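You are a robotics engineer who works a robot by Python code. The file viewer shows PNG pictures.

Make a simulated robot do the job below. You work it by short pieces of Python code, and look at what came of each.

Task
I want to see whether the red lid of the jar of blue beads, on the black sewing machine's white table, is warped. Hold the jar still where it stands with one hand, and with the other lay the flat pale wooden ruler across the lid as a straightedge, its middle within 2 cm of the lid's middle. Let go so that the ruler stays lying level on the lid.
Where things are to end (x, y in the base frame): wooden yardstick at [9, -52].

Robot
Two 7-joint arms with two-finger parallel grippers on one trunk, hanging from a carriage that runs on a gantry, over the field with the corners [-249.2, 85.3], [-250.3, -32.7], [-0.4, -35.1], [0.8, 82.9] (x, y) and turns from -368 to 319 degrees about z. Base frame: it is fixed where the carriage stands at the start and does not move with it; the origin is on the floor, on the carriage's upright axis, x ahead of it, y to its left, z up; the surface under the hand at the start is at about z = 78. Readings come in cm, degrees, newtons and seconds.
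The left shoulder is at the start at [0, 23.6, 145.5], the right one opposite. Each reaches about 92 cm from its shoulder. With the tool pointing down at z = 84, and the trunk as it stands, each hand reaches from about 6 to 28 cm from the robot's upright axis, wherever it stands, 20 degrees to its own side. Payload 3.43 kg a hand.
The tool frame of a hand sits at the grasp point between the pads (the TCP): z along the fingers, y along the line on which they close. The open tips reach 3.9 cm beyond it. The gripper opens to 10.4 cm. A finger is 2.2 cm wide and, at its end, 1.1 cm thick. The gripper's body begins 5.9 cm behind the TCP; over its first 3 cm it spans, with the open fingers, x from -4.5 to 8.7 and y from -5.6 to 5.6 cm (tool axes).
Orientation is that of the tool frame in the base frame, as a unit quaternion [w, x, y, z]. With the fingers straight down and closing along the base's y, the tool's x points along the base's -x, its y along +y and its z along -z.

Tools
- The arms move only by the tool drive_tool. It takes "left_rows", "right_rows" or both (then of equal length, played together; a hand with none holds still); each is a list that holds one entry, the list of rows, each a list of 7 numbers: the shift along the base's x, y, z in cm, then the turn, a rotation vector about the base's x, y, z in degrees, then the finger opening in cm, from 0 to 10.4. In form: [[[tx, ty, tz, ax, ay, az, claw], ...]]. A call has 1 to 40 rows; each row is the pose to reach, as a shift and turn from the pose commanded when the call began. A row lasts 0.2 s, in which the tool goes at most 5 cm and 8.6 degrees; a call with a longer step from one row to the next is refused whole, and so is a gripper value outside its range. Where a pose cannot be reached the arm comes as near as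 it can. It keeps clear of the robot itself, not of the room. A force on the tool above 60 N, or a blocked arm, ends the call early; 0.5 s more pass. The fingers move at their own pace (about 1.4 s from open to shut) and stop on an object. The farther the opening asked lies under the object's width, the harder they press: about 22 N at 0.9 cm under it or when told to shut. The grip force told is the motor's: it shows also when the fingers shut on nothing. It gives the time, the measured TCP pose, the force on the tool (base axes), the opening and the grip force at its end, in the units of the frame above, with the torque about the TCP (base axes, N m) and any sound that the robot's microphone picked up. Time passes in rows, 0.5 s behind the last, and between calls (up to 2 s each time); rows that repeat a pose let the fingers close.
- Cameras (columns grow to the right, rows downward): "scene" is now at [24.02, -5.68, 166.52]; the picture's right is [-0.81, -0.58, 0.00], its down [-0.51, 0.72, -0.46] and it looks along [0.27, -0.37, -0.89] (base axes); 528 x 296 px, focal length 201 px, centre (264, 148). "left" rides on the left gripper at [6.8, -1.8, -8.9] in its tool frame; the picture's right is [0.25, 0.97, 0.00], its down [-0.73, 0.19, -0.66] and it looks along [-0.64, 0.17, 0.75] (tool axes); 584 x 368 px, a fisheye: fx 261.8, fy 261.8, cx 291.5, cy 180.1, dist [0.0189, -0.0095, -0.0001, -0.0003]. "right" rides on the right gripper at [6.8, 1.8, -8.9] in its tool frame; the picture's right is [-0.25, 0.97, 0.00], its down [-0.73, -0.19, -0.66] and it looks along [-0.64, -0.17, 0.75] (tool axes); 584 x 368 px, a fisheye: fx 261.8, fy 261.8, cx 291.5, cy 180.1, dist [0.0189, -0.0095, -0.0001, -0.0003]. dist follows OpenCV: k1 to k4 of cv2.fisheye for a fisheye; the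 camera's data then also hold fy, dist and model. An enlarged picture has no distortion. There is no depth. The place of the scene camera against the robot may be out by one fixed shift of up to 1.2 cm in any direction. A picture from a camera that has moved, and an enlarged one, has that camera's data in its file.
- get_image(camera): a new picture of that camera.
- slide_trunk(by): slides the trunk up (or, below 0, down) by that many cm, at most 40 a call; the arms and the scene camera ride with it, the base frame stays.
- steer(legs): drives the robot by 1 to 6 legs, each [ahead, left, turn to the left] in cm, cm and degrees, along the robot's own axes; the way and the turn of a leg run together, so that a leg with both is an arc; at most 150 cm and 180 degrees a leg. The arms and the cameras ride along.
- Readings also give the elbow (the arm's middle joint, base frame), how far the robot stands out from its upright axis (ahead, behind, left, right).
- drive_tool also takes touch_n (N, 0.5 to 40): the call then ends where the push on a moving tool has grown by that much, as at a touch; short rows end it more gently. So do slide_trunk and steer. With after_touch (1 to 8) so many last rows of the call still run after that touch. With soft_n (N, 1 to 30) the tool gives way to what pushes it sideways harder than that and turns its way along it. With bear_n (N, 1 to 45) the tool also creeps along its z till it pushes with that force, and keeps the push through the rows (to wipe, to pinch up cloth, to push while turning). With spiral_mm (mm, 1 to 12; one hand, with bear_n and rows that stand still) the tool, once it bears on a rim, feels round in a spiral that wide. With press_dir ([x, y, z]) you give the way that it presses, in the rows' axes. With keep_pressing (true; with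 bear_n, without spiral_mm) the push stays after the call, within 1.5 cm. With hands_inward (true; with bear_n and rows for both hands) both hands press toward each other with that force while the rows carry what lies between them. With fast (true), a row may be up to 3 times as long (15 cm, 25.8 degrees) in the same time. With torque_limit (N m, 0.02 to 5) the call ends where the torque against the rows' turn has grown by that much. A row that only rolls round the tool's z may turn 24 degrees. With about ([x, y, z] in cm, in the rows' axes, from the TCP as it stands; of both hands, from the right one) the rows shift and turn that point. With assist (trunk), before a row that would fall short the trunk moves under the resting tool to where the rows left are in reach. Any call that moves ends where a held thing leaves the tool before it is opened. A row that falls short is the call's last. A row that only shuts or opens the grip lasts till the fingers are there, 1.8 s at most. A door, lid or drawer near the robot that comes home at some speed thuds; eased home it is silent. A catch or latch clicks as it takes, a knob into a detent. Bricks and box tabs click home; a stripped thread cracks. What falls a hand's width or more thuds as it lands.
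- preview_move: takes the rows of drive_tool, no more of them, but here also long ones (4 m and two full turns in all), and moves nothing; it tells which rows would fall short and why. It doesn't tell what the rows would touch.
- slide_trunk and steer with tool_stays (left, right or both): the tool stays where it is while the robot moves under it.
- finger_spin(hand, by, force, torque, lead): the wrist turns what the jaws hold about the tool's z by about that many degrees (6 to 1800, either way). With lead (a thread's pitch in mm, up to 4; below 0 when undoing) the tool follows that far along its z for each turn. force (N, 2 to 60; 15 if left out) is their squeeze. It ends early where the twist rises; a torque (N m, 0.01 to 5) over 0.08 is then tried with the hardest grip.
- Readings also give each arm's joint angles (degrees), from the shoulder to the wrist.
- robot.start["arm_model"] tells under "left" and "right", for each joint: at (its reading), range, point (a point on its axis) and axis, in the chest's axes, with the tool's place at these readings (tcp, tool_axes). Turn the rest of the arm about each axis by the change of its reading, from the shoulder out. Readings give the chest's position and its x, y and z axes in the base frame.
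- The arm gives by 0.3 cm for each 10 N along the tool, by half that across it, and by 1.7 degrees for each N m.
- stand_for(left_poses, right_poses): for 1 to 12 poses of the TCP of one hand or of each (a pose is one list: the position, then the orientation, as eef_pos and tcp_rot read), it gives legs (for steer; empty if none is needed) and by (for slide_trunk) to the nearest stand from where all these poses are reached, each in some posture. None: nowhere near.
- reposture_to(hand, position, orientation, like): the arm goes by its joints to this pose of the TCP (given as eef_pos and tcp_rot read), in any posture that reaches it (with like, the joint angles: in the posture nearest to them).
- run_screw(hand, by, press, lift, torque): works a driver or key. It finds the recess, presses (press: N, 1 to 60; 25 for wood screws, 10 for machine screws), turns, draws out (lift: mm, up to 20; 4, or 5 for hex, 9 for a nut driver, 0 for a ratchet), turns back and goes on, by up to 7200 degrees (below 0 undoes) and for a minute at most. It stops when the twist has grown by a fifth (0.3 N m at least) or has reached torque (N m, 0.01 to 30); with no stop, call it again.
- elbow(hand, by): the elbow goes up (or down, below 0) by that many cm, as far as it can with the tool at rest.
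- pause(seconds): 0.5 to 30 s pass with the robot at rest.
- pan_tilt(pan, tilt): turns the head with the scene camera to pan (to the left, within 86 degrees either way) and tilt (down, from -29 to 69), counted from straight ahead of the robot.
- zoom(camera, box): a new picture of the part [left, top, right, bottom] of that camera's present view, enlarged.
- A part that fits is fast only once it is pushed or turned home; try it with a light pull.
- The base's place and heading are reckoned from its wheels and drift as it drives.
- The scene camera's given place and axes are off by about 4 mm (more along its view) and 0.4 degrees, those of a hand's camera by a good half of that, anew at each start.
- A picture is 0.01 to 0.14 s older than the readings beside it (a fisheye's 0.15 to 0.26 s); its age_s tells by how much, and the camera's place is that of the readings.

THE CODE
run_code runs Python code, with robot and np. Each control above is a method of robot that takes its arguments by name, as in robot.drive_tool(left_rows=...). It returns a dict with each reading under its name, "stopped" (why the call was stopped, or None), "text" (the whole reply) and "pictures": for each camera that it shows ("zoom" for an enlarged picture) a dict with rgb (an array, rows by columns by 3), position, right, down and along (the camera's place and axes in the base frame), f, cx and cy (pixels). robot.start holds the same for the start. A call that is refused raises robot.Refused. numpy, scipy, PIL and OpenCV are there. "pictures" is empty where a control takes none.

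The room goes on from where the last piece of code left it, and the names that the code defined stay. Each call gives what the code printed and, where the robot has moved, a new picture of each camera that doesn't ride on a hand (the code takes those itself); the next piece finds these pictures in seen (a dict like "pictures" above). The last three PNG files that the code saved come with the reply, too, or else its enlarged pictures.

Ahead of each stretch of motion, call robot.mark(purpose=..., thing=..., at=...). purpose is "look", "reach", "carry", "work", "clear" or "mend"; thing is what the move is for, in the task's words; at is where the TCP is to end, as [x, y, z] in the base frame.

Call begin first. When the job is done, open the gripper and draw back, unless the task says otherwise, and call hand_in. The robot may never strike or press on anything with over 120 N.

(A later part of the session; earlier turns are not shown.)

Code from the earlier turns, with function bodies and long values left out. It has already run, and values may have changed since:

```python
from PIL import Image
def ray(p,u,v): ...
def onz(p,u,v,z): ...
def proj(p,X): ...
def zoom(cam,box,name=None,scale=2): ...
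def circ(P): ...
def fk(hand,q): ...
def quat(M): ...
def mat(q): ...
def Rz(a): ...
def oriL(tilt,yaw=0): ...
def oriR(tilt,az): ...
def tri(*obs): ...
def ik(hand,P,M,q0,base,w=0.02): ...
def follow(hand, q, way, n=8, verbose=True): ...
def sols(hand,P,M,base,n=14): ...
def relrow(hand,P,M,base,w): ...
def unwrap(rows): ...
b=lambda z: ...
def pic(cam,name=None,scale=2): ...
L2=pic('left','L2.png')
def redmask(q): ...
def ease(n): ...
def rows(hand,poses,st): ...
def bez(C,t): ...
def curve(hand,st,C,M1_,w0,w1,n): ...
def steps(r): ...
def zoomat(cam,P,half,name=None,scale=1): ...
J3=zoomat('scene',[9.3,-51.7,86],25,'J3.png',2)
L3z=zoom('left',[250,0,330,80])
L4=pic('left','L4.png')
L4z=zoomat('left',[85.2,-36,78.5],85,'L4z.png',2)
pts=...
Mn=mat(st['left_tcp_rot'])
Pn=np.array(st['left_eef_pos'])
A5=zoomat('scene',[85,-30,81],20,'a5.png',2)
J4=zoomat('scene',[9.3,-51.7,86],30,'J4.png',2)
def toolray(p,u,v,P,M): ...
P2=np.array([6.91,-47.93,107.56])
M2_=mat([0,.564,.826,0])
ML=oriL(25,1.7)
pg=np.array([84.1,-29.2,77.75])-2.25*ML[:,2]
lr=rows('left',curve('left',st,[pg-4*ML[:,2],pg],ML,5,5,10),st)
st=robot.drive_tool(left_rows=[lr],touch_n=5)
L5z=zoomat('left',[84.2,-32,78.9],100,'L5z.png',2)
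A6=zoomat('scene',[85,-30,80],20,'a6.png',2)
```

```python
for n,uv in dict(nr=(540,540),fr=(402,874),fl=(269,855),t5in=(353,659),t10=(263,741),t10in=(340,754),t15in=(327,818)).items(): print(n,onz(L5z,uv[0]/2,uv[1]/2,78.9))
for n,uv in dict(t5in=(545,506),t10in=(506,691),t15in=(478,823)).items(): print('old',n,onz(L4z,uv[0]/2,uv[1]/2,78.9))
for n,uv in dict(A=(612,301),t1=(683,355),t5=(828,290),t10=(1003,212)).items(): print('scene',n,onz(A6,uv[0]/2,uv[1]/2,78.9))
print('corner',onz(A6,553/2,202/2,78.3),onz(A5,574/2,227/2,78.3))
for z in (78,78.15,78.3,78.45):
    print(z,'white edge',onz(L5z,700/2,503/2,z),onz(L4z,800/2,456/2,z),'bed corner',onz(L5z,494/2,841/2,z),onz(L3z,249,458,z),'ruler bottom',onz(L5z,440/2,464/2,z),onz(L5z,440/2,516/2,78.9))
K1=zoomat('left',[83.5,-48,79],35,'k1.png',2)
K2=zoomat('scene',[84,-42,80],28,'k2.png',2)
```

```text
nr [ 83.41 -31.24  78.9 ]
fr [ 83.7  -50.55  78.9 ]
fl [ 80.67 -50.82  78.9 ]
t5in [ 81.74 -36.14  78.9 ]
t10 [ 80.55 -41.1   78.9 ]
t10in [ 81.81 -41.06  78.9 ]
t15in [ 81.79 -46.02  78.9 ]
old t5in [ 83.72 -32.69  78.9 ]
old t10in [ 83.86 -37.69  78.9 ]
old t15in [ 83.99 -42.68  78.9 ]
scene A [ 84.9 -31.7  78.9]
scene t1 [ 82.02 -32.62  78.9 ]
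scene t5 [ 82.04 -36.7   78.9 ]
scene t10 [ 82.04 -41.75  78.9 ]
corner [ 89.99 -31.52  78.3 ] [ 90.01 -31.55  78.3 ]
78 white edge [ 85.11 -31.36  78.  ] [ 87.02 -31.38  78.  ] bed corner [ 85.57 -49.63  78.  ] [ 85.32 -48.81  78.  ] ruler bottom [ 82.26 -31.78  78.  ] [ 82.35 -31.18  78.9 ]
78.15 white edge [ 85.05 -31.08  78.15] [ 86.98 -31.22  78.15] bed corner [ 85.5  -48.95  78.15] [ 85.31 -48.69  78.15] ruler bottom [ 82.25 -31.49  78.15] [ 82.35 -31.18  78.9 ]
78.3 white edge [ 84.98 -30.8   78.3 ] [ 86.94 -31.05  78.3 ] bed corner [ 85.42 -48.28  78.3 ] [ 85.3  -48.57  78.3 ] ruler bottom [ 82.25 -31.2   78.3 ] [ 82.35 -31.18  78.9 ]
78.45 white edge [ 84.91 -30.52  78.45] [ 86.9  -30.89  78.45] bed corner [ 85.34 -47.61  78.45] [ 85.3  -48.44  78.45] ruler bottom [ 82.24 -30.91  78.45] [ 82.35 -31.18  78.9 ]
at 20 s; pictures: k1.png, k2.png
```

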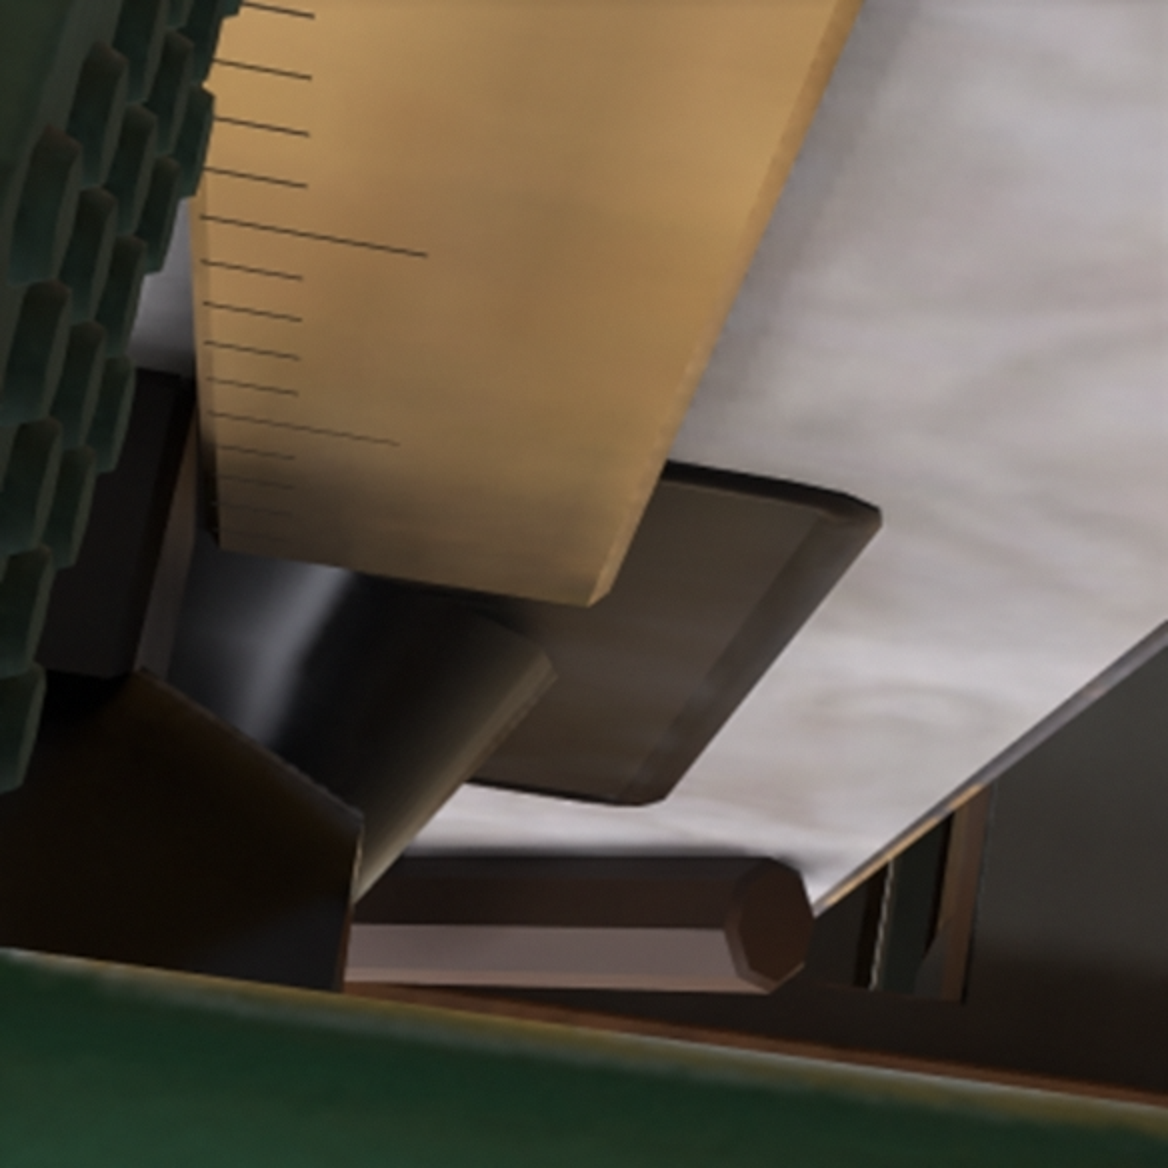

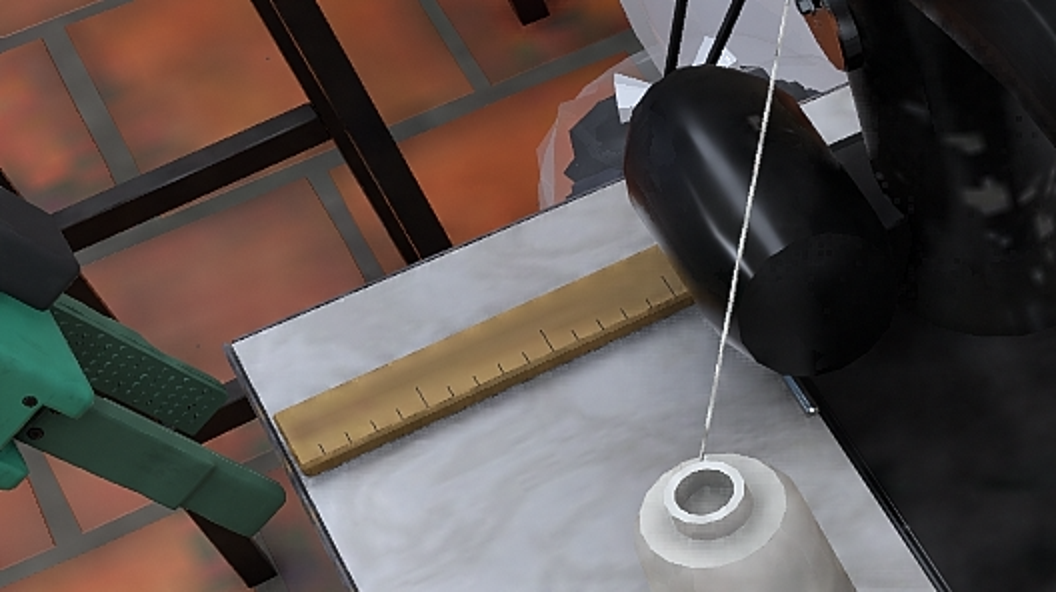

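```python
ML=oriL(0,0.3)
pg=np.array([82.25,-35.0,78.25+2.3]);pa=pg+[0,0,1.6]
poses=curve('left',st,[[83.7,-27.8,84.5],[82.25,-35,85],pa],ML,5,4.2,12)
lr=rows('left',poses,st);pv=robot.preview_move(left_rows=[lr+rows('left',[(pg,ML,3.6)],st)])['text'];print(steps(lr),pv)
print(np.array([P+M@[-1.1,0,2.7] for P,M,w in poses]))
if pv.startswith('every row'):
    robot.mark(purpose='reach',thing='wooden ruler',at=[float(v) for v in pg])
    st=robot.drive_tool(left_rows=[lr]);print(st['text'])
    L6=pic('left','L6.png')
    L6z=zoomat('left',[82.2,-36,78.9],100,'L6z.png',2)
    A7=zoomat('scene',[83.5,-35.5,80],20,'a7.png',2)
```

```text
(np.float64(1.22), np.float64(2.78)) every row is in reach
[[ 84.05 -30.27  78.19]
 [ 83.97 -30.28  78.85]
 [ 83.82 -30.55  79.76]
 [ 83.58 -31.2   80.59]
 [ 83.32 -32.09  81.14]
 [ 83.04 -33.11  81.42]
 [ 82.78 -34.14  81.44]
 [ 82.55 -35.05  81.2 ]
 [ 82.38 -35.75  80.7 ]
 [ 82.28 -36.07  80.09]
 [ 82.26 -36.12  79.64]
 [ 82.26 -36.1   79.45]]
time_s: 23.0
left_eef_pos: [82.24, -35.17, 82.1]
left_tcp_rot: [0.002, 0.704, 0.71, -0.001]
left_force: [0.5, -1.0, 0.2]
left_torque: [0.0, 0.0, 0.0]
left_width: 4.24
left_grasp_force: 0.0
left_joint angles: [43.9, 53.7, 10.2, 27.3, 36.1, -111.0, -28.8]
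left_elbow: [47.85, -19.09, 106.37]
right_eef_pos: [-54.25, -50.78, 84.1]
right_tcp_rot: [0.0, 0.563, 0.826, 0.0]
right_force: [-0.4, 0.2, 0.4]
right_torque: [-0.02, -0.04, 0.0]
right_width: 10.38
right_grasp_force: 0.1
right_joint angles: [71.6, -25.6, 59.8, 79.4, 118.0, 150.2, 46.4]
right_elbow: [-26.48, -27.9, 93.74]
left joints allow a turn about the tool's z of: [140.0, -200.0]
trunk travel left (down, up): [-20.9, 43.1]
robot x, y, heading: [-0.72, -15.81, -68.5]
stands out: [53.9, 10.0, 76.1, 69.3]
chest position: [-0.36, -15.67, 119.83]
chest axes: [[0.3652, -0.9309, 0.0], [0.9309, 0.3652, 0.0], [0.0, 0.0, 1.0]]
head pan, tilt: [34.9, 64.0]
at 23 s; pictures: scene, L6.png, L6z.png, a7.png
```

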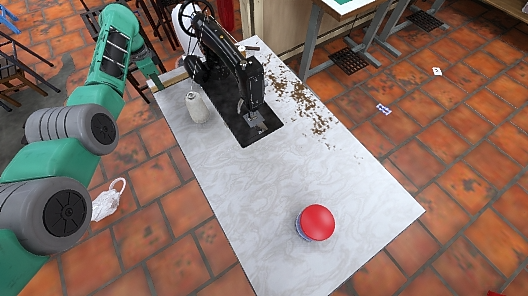

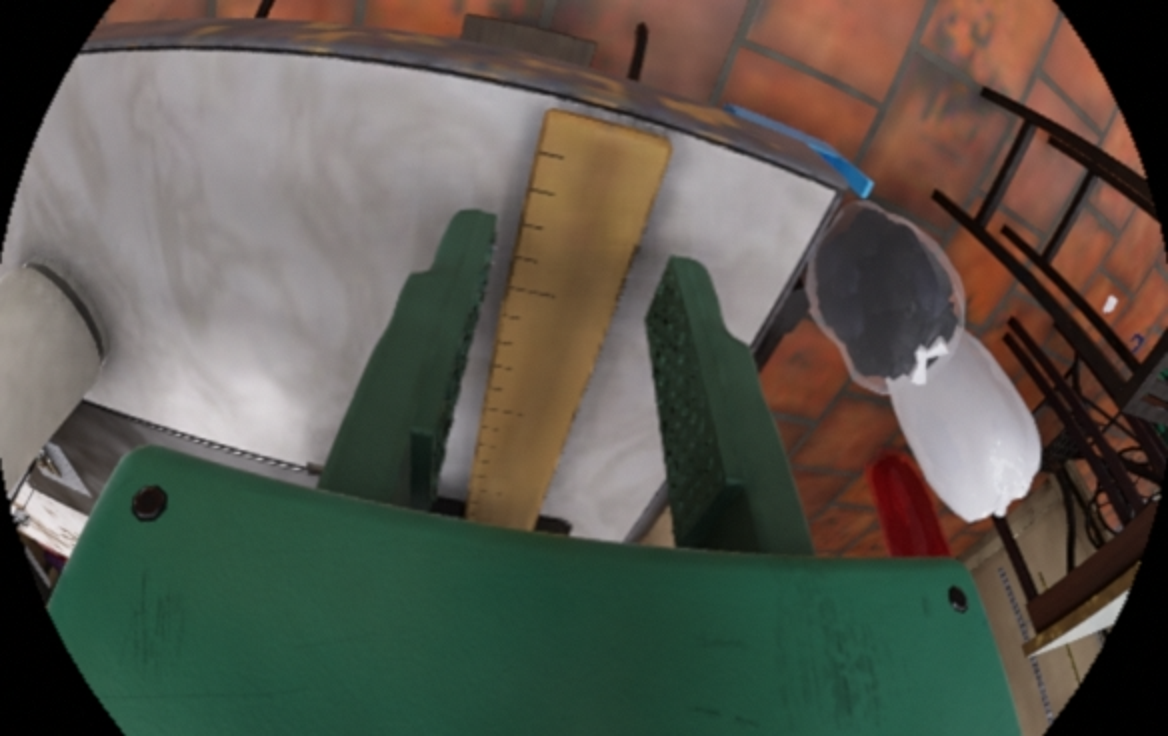

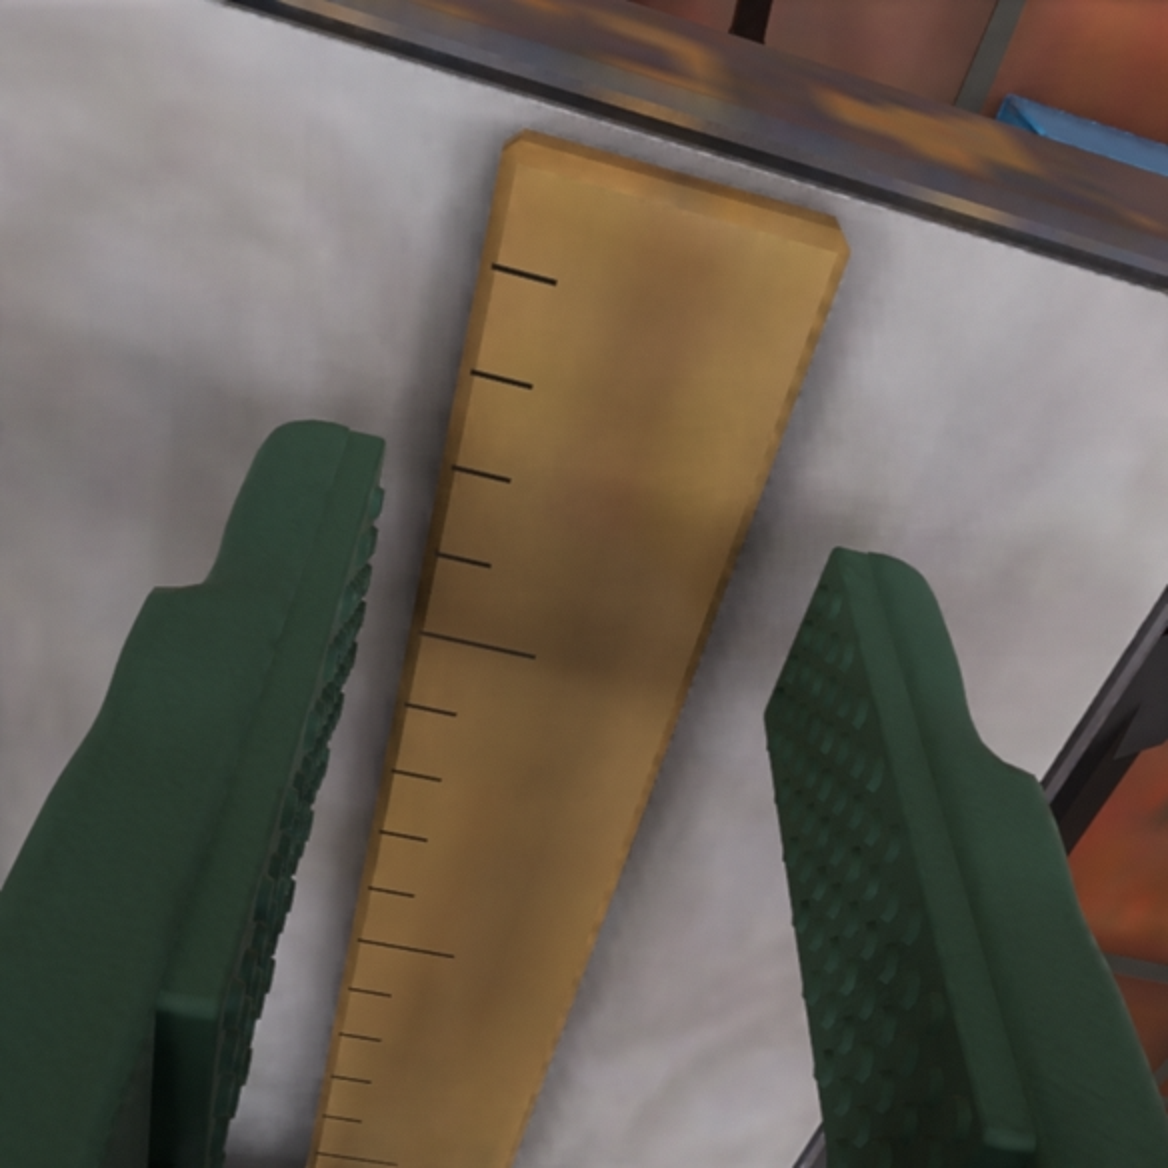

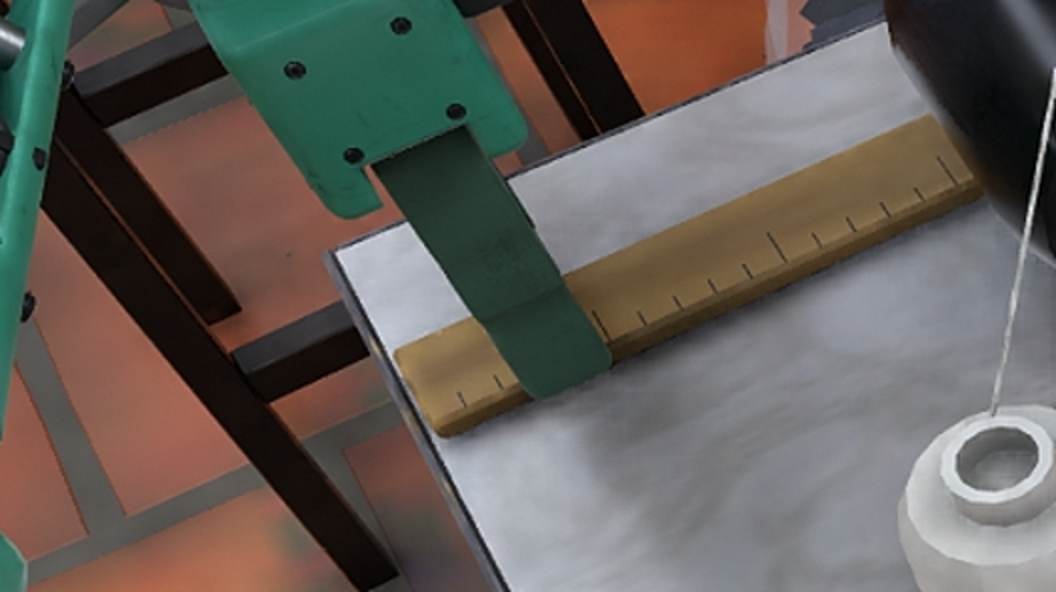

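```python
Mn=mat(st['left_tcp_rot']);Pn=np.array(st['left_eef_pos'])
pp6=dict(t1=(492,266),t5=(422,633),t10=(358,940),t15=(318,1154),l=(432,530),r=(725,590),l2=(313,1150),r2=(520,1150))
for z in (78.7,78.9):
    P={n:onz(L6z,u/2,v/2,z) for n,(u,v) in pp6.items()};print(z,{n:p[:2] for n,p in P.items()},np.linalg.norm(P['t1']-P['t10']))
tips=[onz(L6z,u/2,v/2,Pn[2]-2.5) for u,v in [(385,440),(835,548),(764,715)]];print(tips)
cx_r=(onz(L6z,216,265,78.8)[0]+onz(L6z,362.5,295,78.8)[0])/2;cx_f=(tips[0][0]+tips[1][0])/2;dx=float(cx_r-cx_f);print(dx)
if abs(dx)<0.35:
    dz=[-.3,-.6,-.85,-1.05,-1.2]+list(np.arange(-1.3,-2.11,-.1))
    st=robot.drive_tool(left_rows=[[[dx,0,float(d),0,0,0,3.8] for d in dz]],touch_n=2.5);print(st['text'])
    L7z=zoomat('left',[82.2,-36,78.9],100,'L7z.png',2)
    A8=zoomat('scene',[83.5,-35.5,80],20,'a8.png',2)
```

```text
78.7 {'t1': array([ 80.39, -32.59]), 't5': array([ 80.46, -36.68]), 't10': array([ 80.47, -41.79]), 't15': array([ 80.56, -46.93]), 'l': array([ 80.34, -35.39]), 'r': array([ 83.53, -35.28]), 'l2': array([ 80.47, -46.84]), 'r2': array([ 83.67, -45.98])} 9.203256857894752
78.9 {'t1': array([ 80.39, -32.52]), 't5': array([ 80.46, -36.54]), 't10': array([ 80.47, -41.57]), 't15': array([ 80.55, -46.62]), 'l': array([ 80.34, -35.27]), 'r': array([ 83.48, -35.17]), 'l2': array([ 80.46, -46.54]), 'r2': array([ 83.61, -45.69])} 9.054336844012964
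[array([ 79.75, -34.07,  79.6 ]), array([ 84.19, -34.04,  79.6 ]), array([ 84.2 , -36.15,  79.6 ])]
-0.04682231488317257
time_s: 25.2
left_eef_pos: [82.3, -35.25, 80.81]
left_tcp_rot: [0.002, 0.704, 0.71, 0.0]
left_force: [-0.5, 0.3, 1.1]
left_torque: [0.0, 0.0, -0.01]
left_width: 3.76
left_grasp_force: 0.1
left_joint angles: [43.8, 54.5, 8.4, 26.5, 34.9, -108.4, -30.0]
left_elbow: [47.81, -19.43, 106.34]
right_eef_pos: [-54.25, -50.78, 84.11]
right_tcp_rot: [0.0, 0.563, 0.826, 0.0]
right_force: [-0.2, 0.4, 0.1]
right_torque: [-0.01, 0.02, -0.02]
right_width: 10.38
right_grasp_force: 0.0
right_joint angles: [71.6, -25.6, 59.8, 79.4, 118.0, 150.2, 46.4]
right_elbow: [-26.48, -27.9, 93.74]
left joints allow a turn about the tool's z of: [140.0, -200.0]
trunk travel left (down, up): [-21.1, 42.9]
robot x, y, heading: [-0.72, -15.81, -68.5]
stands out: [53.9, 10.0, 76.0, 69.3]
chest position: [-0.36, -15.67, 119.83]
chest axes: [[0.3652, -0.9309, 0.0], [0.9309, 0.3652, 0.0], [0.0, 0.0, 1.0]]
head pan, tilt: [34.9, 64.0]
stopped in row 9 (left hand): the force on the tool changed by as much as was asked; the commanded pose now lies on the row's line, as far along as the tool got
at 25 s; pictures: scene, L7z.png, a8.png
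```

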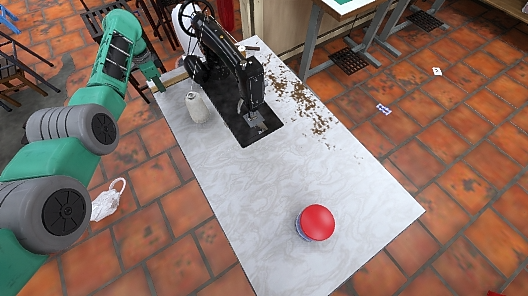

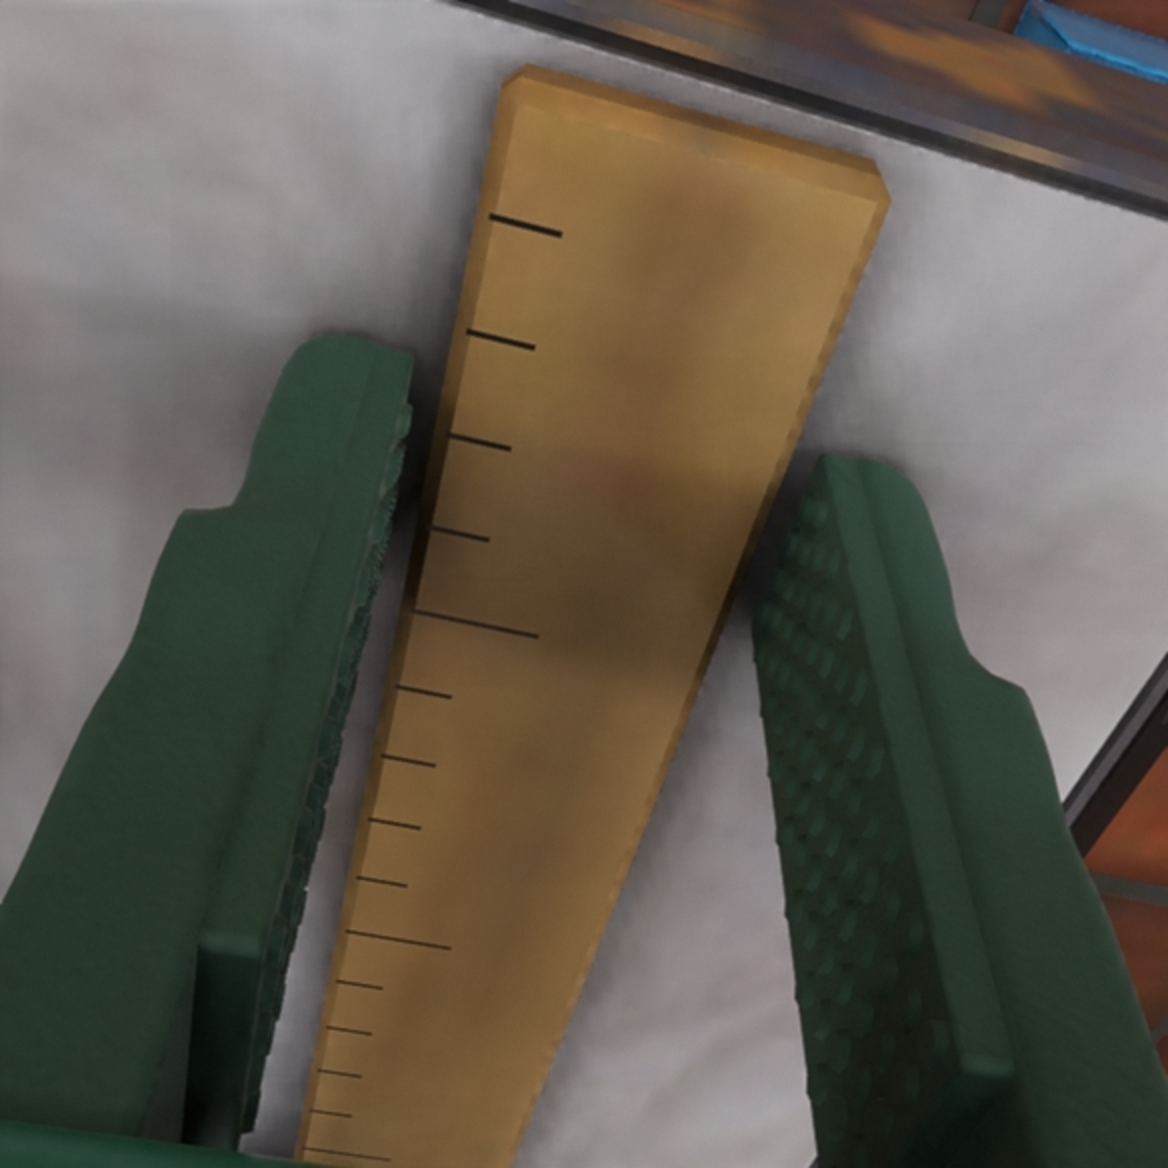

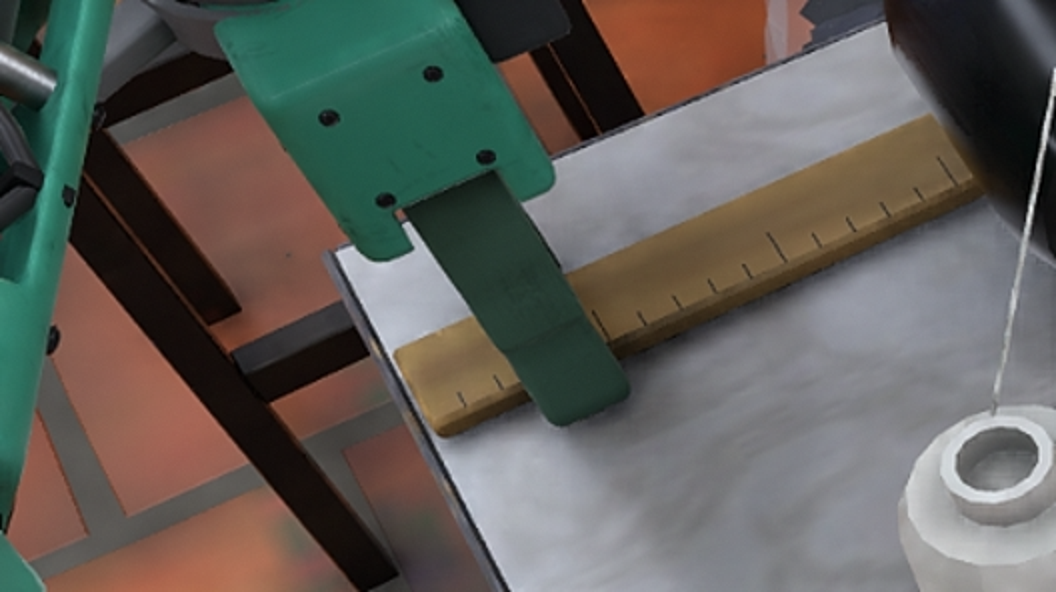

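```python
st=robot.drive_tool(left_rows=[[[0,0,d,0,0,0,1.8] for d in (0,-.08,-.15,-.15,-.15)]]);print(st['text'])
Pgrip=np.array(st['left_eef_pos']);Mgrip=mat(st['left_tcp_rot'])
BOX=[180,45,400,265]
G0=zoom('left',BOX,'g0.png',2)
```

```text
time_s: 27.1
left_eef_pos: [82.3, -35.31, 80.67]
left_tcp_rot: [0.002, 0.704, 0.71, -0.001]
left_force: [0.0, 0.2, 2.6]
left_mean force: [-0.22, 0.51, 2.62]
left_torque: [-0.01, 0.04, -0.04]
left_width: 3.21
left_grasp_force: 21.9
left_joint angles: [43.7, 55.1, 7.9, 26.0, 34.6, -108.0, -30.2]
left_elbow: [48.05, -19.44, 106.61]
right_eef_pos: [-54.22, -50.78, 84.09]
right_tcp_rot: [0.0, 0.563, 0.826, 0.0]
right_force: [-1.0, 0.4, 0.2]
right_mean force: [-0.11, 0.29, -0.01]
right_torque: [0.0, 0.01, 0.0]
right_width: 10.38
right_grasp_force: 0.2
right_joint angles: [71.6, -25.6, 59.8, 79.4, 118.0, 150.2, 46.4]
right_elbow: [-26.48, -27.9, 93.74]
left joints allow a turn about the tool's z of: [140.0, -200.0]
trunk travel left (down, up): [-21.1, 42.9]
robot x, y, heading: [-0.72, -15.81, -68.5]
stands out: [54.0, 10.0, 76.0, 69.3]
chest position: [-0.34, -15.67, 119.83]
chest axes: [[0.3652, -0.9309, 0.0001], [0.9309, 0.3652, 0.0002], [-0.0002, 0.0, 1.0]]
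head pan, tilt: [34.9, 64.0]
at 27 s; pictures: scene, g0.png
```

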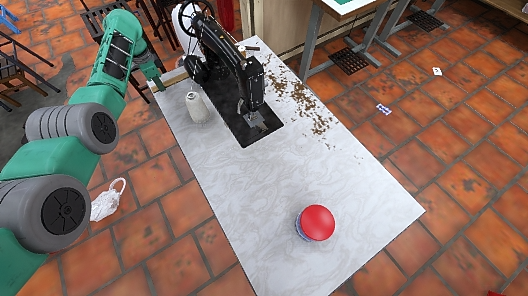

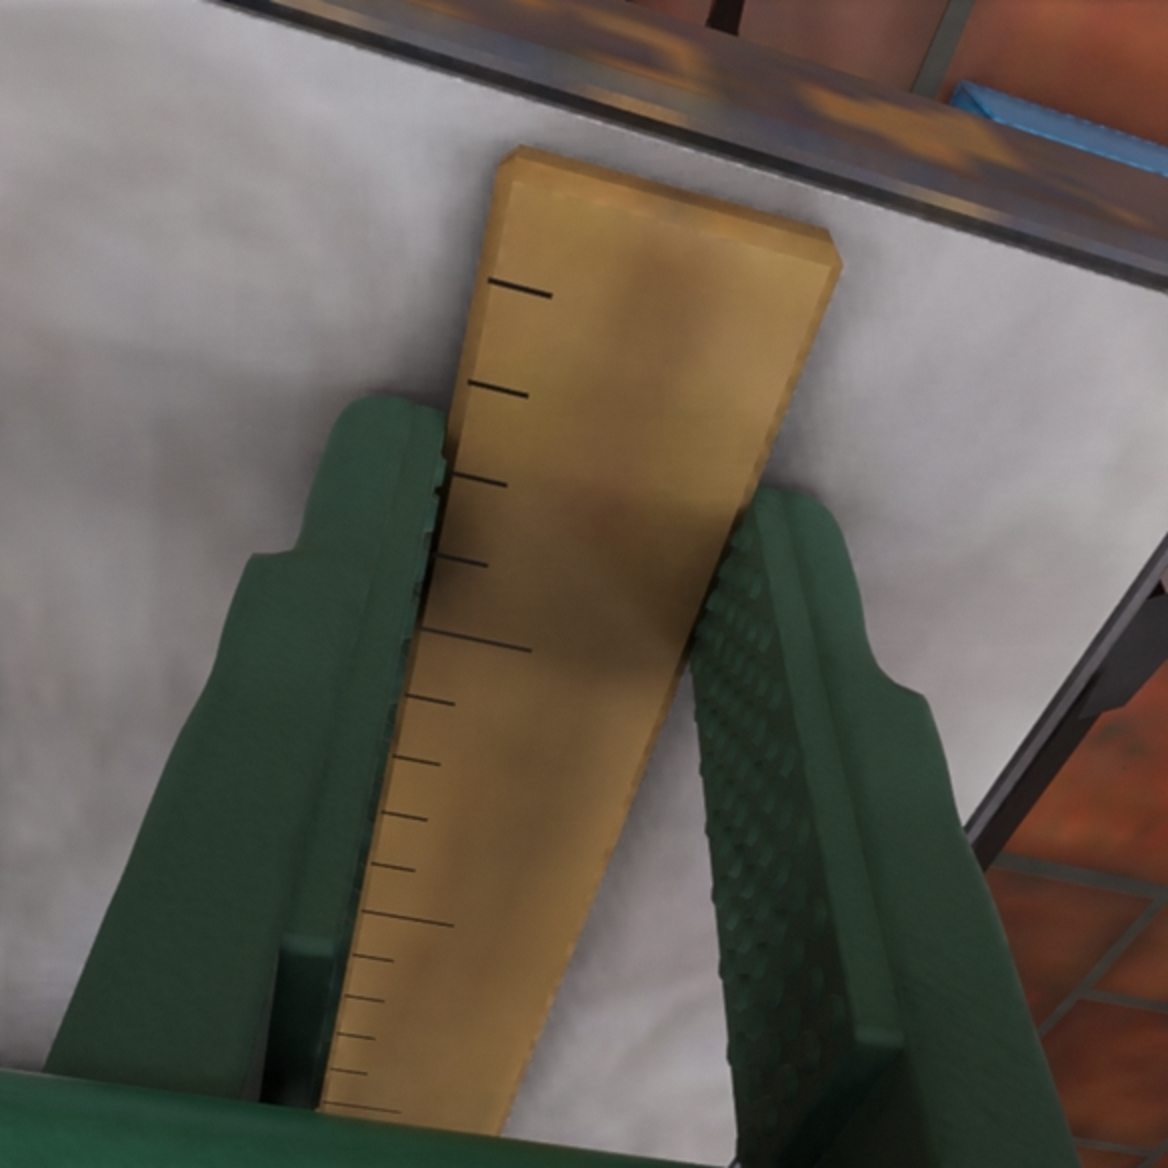

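```python
JAR=np.array([9.25,-51.7]);AZ=-60
ML2=oriL(0,AZ);pp=np.r_[JAR,89.3+2.3]+6.3*ML2[:,0]
robot.mark(purpose='carry',thing='wooden ruler',at=[float(v) for v in pp])
lr=[[*map(float,bez([[0,0,0],[0.2,0,1.5],[0.3,7,0.3],[-1,10,2.8]],t)),0,0,0,1.8] for t in ease(10)]
print(np.array(lr)[:,:3])
st=robot.drive_tool(left_rows=[lr]);print(st['text'])
G1=zoom('left',BOX,'g1.png',2)
A9=zoomat('scene',[82.5,-32,82],28,'a9.png',2)
```

```text
[[ 0.02  0.02  0.12]
 [ 0.06  0.23  0.4 ]
 [ 0.11  1.05  0.7 ]
 [ 0.12  2.31  0.88]
 [ 0.06  3.88  1.02]
 [-0.07  5.59  1.22]
 [-0.29  7.31  1.55]
 [-0.62  8.89  2.11]
 [-0.89  9.73  2.59]
 [-1.   10.    2.8 ]]
time_s: 29.6
left_eef_pos: [81.31, -25.3, 83.42]
left_tcp_rot: [0.002, 0.704, 0.71, 0.0]
left_force: [0.0, 0.7, 0.1]
left_torque: [0.0, -0.02, 0.01]
left_width: 3.21
left_grasp_force: 22.4
left_joint angles: [51.7, 33.6, 26.5, 40.8, 44.3, -125.6, -28.4]
left_elbow: [45.13, -14.17, 101.51]
right_eef_pos: [-54.25, -50.78, 84.11]
right_tcp_rot: [0.0, 0.563, 0.826, 0.0]
right_force: [-0.1, 0.2, 0.4]
right_torque: [0.02, 0.03, 0.0]
right_width: 10.38
right_grasp_force: 0.0
right_joint angles: [71.6, -25.6, 59.8, 79.4, 118.0, 150.2, 46.4]
right_elbow: [-26.48, -27.9, 93.74]
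left joints allow a turn about the tool's z of: [140.0, -210.0]
trunk travel left (down, up): [-21.1, 42.9]
robot x, y, heading: [-0.72, -15.81, -68.5]
stands out: [44.6, 10.0, 78.7, 69.3]
chest position: [-0.37, -15.68, 119.83]
chest axes: [[0.3652, -0.9309, 0.0], [0.9309, 0.3652, 0.0], [0.0, 0.0, 1.0]]
head pan, tilt: [34.9, 64.0]
at 30 s; pictures: scene, g1.png, a9.png
```

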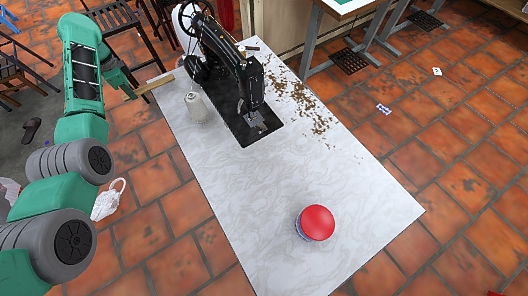

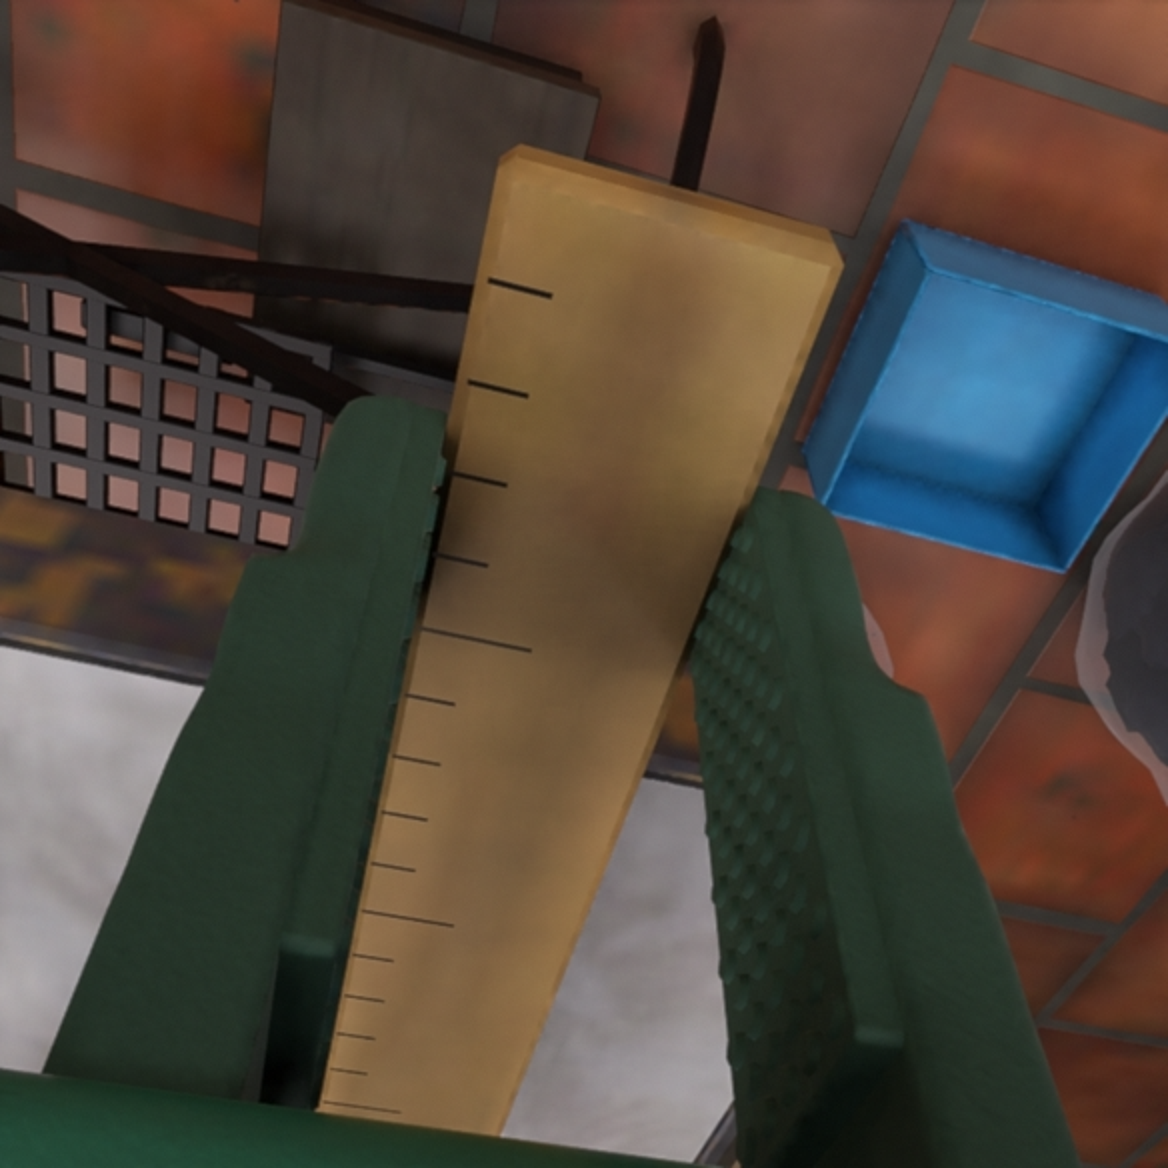

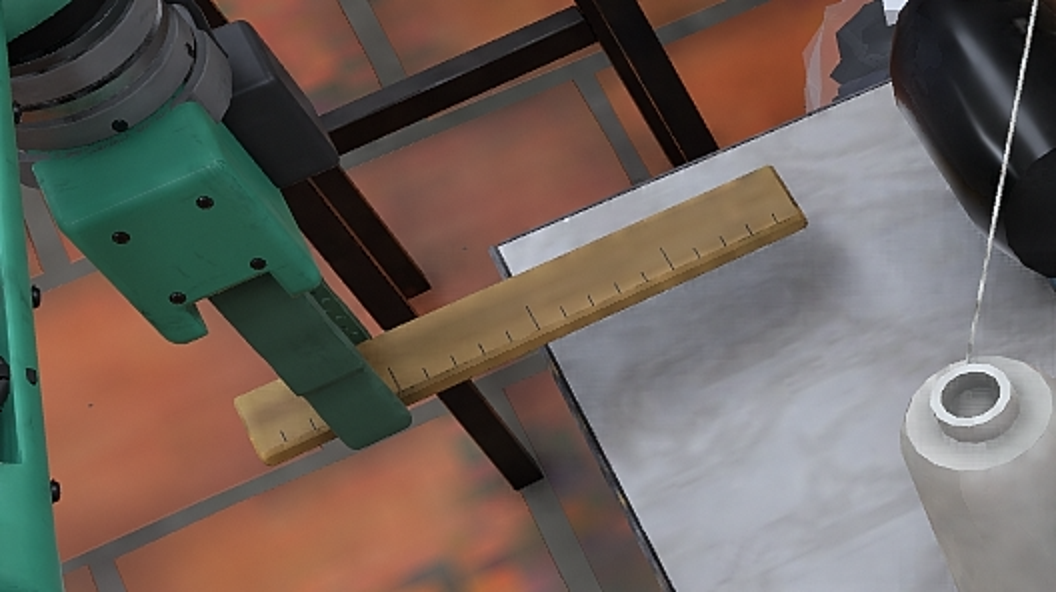

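```python
for q in (J3,J4):
    c=redmask(q);m=c.mean(0);far=c[((c-m)@[.85,-.5])>0][::6];print(circ(np.array([onz(q,*uv,89.3) for uv in far])))
TR=18
MR=oriR(TR,AZ);pr=np.r_[JAR,83.0]-1.5*MR[:,2];prr=pr-9.5*MR[:,2]
ph=pp+4*ML2[:,0]+[0,0,4.5]
def plan(st,n=32):
    hd=np.degrees(np.arctan2(*mat(st['right_tcp_rot'])[[1,0],0]))-360
    R_=[(bez([st['right_eef_pos'],[-22,-46,95],prr],t),oriR(90-(90-TR)*t,hd*(1-t)+AZ*t),10.4) for t in ease(n)]
    L_=curve('left',st,[[52,-27,98],[36,-41,97],ph],ML2,1.8,1.8,n)
    return L_,R_
UP=17
st2=dict(st);st2['left_eef_pos']=np.array(st['left_eef_pos'])+[0,0,UP];st2['right_eef_pos']=np.array(st['right_eef_pos'])+[0,0,UP]
L_,R_=plan(st2)
print(steps(rows('left',L_,st2)),steps(rows('right',R_,st2)))
print('ruler far end',np.array([P+M@[-16.3,0,2.3] for P,M,w in L_])[::3])
print('right finger gap to jar',[round(float(min(np.linalg.norm((P+M@[0,y,z])[:2]-JAR) for y in (-6.3,-5.2,5.2,6.3) for z in (0,3.9))-4.3),1) for P,M,w in R_][-10:])
print(robot.preview_move(left_rows=[rows('left',L_+[L_[-1],(pp,ML2,1.8),(pp,ML2,5)],st2)],right_rows=[rows('right',R_+[(pr,MR,10.4),(pr,MR,8.5),(pr,MR,8.5)],st2)])['text'])
bb=(-.37,-15.68,-68.6,119.8+UP)
follow('left',np.array(st['left_joint angles']),[(P,M,bb) for P,M,w in L_[::5]+[(pp,ML2,0)]],n=3)
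follow('right',np.array(st['right_joint angles']),[(P,M,bb) for P,M,w in R_[::5]+[(pr,MR,0)]],n=3)
```

```text
[  9.65 -51.75   4.1    0.02]
[  9.62 -51.74   4.11   0.02]
(np.float64(3.16), np.float64(2.5)) (np.float64(2.65), np.float64(9.34))
ruler far end [[ 81.07 -41.63  98.14]
 [ 76.82 -41.9   97.85]
 [ 68.33 -42.72  97.28]
 [ 57.26 -44.37  96.57]
 [ 46.9  -46.43  95.94]
 [ 37.35 -48.64  95.41]
 [ 28.46 -50.78  94.94]
 [ 20.09 -52.65  94.53]
 [ 12.27 -54.    94.17]
 [  6.85 -54.56  93.92]
 [  4.28 -54.69  93.81]]
right finger gap to jar [7.0, 4.8, 3.4, 2.8, 2.9, 3.1, 3.5, 3.8, 4.1, 4.2]
every row is in reach
   left [ 73.11 -26.13  99.75] err 0.0 q [  48.   11.   40.   57.   52. -137.  -23.] elbow [ 38. -13. 113.] wrist [ 73. -26. 121.]
   left [ 58.55 -29.45  98.62] err 0.0 q [  37.  -18.   50.   79.   58. -145.  -18.] elbow [ 27. -11. 110.] wrist [ 59. -29. 120.]
   left [ 45.44 -34.48  97.69] err 0.0 q [  20.  -33.   52.   93.   57. -144.  -14.] elbow [ 21.  -7. 109.] wrist [ 45. -34. 119.]
   left [ 33.79 -40.    96.95] err 0.0 q [  -1.  -36.   51.   94.   55. -142.   -7.] elbow [ 21.  -6. 109.] wrist [ 34. -40. 118.]
   left [ 23.34 -44.71  96.37] err 0.0 q [ -19.  -31.   51.   89.   54. -140.   -3.] elbow [ 22.  -8. 109.] wrist [ 23. -45. 118.]
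   left [ 18.37 -46.49  96.11] err 0.0 q [ -26.  -27.   51.   85.   54. -139.   -2.] elbow [ 21. -10. 109.] wrist [ 18. -46. 118.]
   left [ 14.71 -48.55  91.6 ] err 0.0 q [ -31.  -20.   44.   79.   46. -129.   -4.] elbow [ 21. -12. 108.] wrist [ 15. -49. 113.]
   right [-48.03 -49.86  99.9 ] err 0.0 q [ 62. -38.  63.  87. 113. 147.  37.] elbow [-22. -24. 111.] wrist [-46. -52. 121.]
   right [-35.85 -48.09  97.31] err 0.0 q [ 35. -58.  54. 108. 112. 129.  38.] elbow [-20. -13. 112.] wrist [-28. -50. 117.]
   right [-23.56 -46.35  94.38] err 0.0 q [-10. -66.  41. 118. 105. 117.  54.] elbow [-32.  -9. 114.] wrist [-12. -41. 112.]
   right [-11.8  -44.74  91.24] err 0.0 q [-52. -62.  35. 110.  93. 112.  64.] elbow [-40. -19. 113.] wrist [ -5. -30. 105.]
   right [ -1.11 -43.31  88.05] err 0.0 q [-69. -56.  28. 101.  86.  86.  76.] elbow [-40. -24. 112.] wrist [ -5. -24.  97.]
   right [  3.83 -42.66  86.46] err 0.0 q [-66. -52.  24.  96.  80.  64.  87.] elbow [-40. -24. 111.] wrist [ -6. -25.  93.]
   right [  8.54 -50.46  83.46] err 0.0 q [-46. -39.  22.  85.  80.  41.  92.] elbow [-33. -20. 108.] wrist [ -2. -33.  90.]
at 30 s; pictures: scene
```

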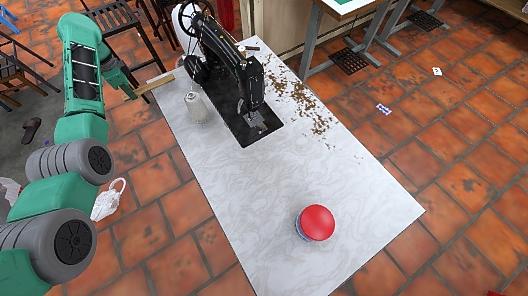

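```python
JAR=np.array([9.35,-51.7]);pp=np.r_[JAR,89.3+2.3]+6.3*ML2[:,0];ph=pp+4*ML2[:,0]+[0,0,4.5]
pr=np.r_[JAR,83.0]-1.5*MR[:,2];prr=pr-10*MR[:,2]
def plan(st,n=36):
    hd=np.degrees(np.arctan2(*mat(st['right_tcp_rot'])[[1,0],0]))-360
    R_=[(bez([st['right_eef_pos'],[-22,-45.5,96],prr],t),oriR(90-(90-TR)*t,hd*(1-t)+AZ*t),10.4) for t in ease(n)]
    L_=curve('left',st,[[52,-24,98],[36,-39,97],ph],ML2,1.8,1.8,n)
    return L_,R_
robot.mark(purpose='carry',thing='wooden ruler',at=[float(v) for v in ph])
st=robot.slide_trunk(by=UP);print(st['stopped'],st['left_eef_pos'],st['right_eef_pos'],st['left_width'])
L_,R_=plan(st);lr=rows('left',L_,st);rr=rows('right',R_,st)
pv=robot.preview_move(left_rows=[rows('left',L_+[L_[-1],(pp,ML2,1.8),(pp,ML2,5)],st)],right_rows=[rows('right',R_+[(pr,MR,10.4),(pr,MR,8.5),(pr,MR,8.5)],st)])['text']
print(steps(lr),steps(rr),pv)
if st['stopped'] is None and pv.startswith('every row'):
    st=robot.drive_tool(left_rows=[lr],right_rows=[rr]);print(st['text'])
    R3=pic('right','R3.png');L8=pic('left','L8.png')
```

```text
None [81.21, -25.43, 100.37] [-54.26, -50.7, 101.11] 3.21
(np.float64(2.77), np.float64(2.22)) (np.float64(2.35), np.float64(8.31)) every row is in reach
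time_s: 40.5
left_eef_pos: [18.22, -46.36, 96.29]
left_tcp_rot: [0.0, 0.966, 0.26, 0.002]
left_force: [-0.6, -0.2, -0.3]
left_torque: [-0.01, 0.0, -0.02]
left_width: 3.21
left_grasp_force: 21.8
left_joint angles: [-26.2, -28.5, 53.4, 83.7, 53.4, -139.6, -1.5]
left_elbow: [21.3, -9.54, 109.23]
right_eef_pos: [4.07, -42.16, 86.53]
right_tcp_rot: [0.292, 0.701, -0.406, 0.508]
right_force: [-1.0, -0.3, -0.2]
right_torque: [0.02, 0.01, -0.01]
right_width: 10.38
right_grasp_force: 0.0
right_joint angles: [-67.9, -53.7, 26.0, 95.7, 80.0, 65.1, 86.9]
right_elbow: [-39.7, -24.05, 110.79]
left joints allow a turn about the tool's z of: [180.0, -180.0]
right joints allow a turn about the tool's z of: [80.0, -260.0]
trunk travel left (down, up): [-38.1, 25.9]
robot x, y, heading: [-0.72, -15.81, -68.5]
stands out: [41.2, 15.6, 34.8, 47.3]
chest position: [-0.53, -15.71, 136.5]
chest axes: [[0.3652, -0.9309, -0.0001], [0.9309, 0.3652, 0.0], [0.0, -0.0001, 1.0]]
head pan, tilt: [34.9, 64.0]
at 40 s; pictures: scene, R3.png, L8.png
```

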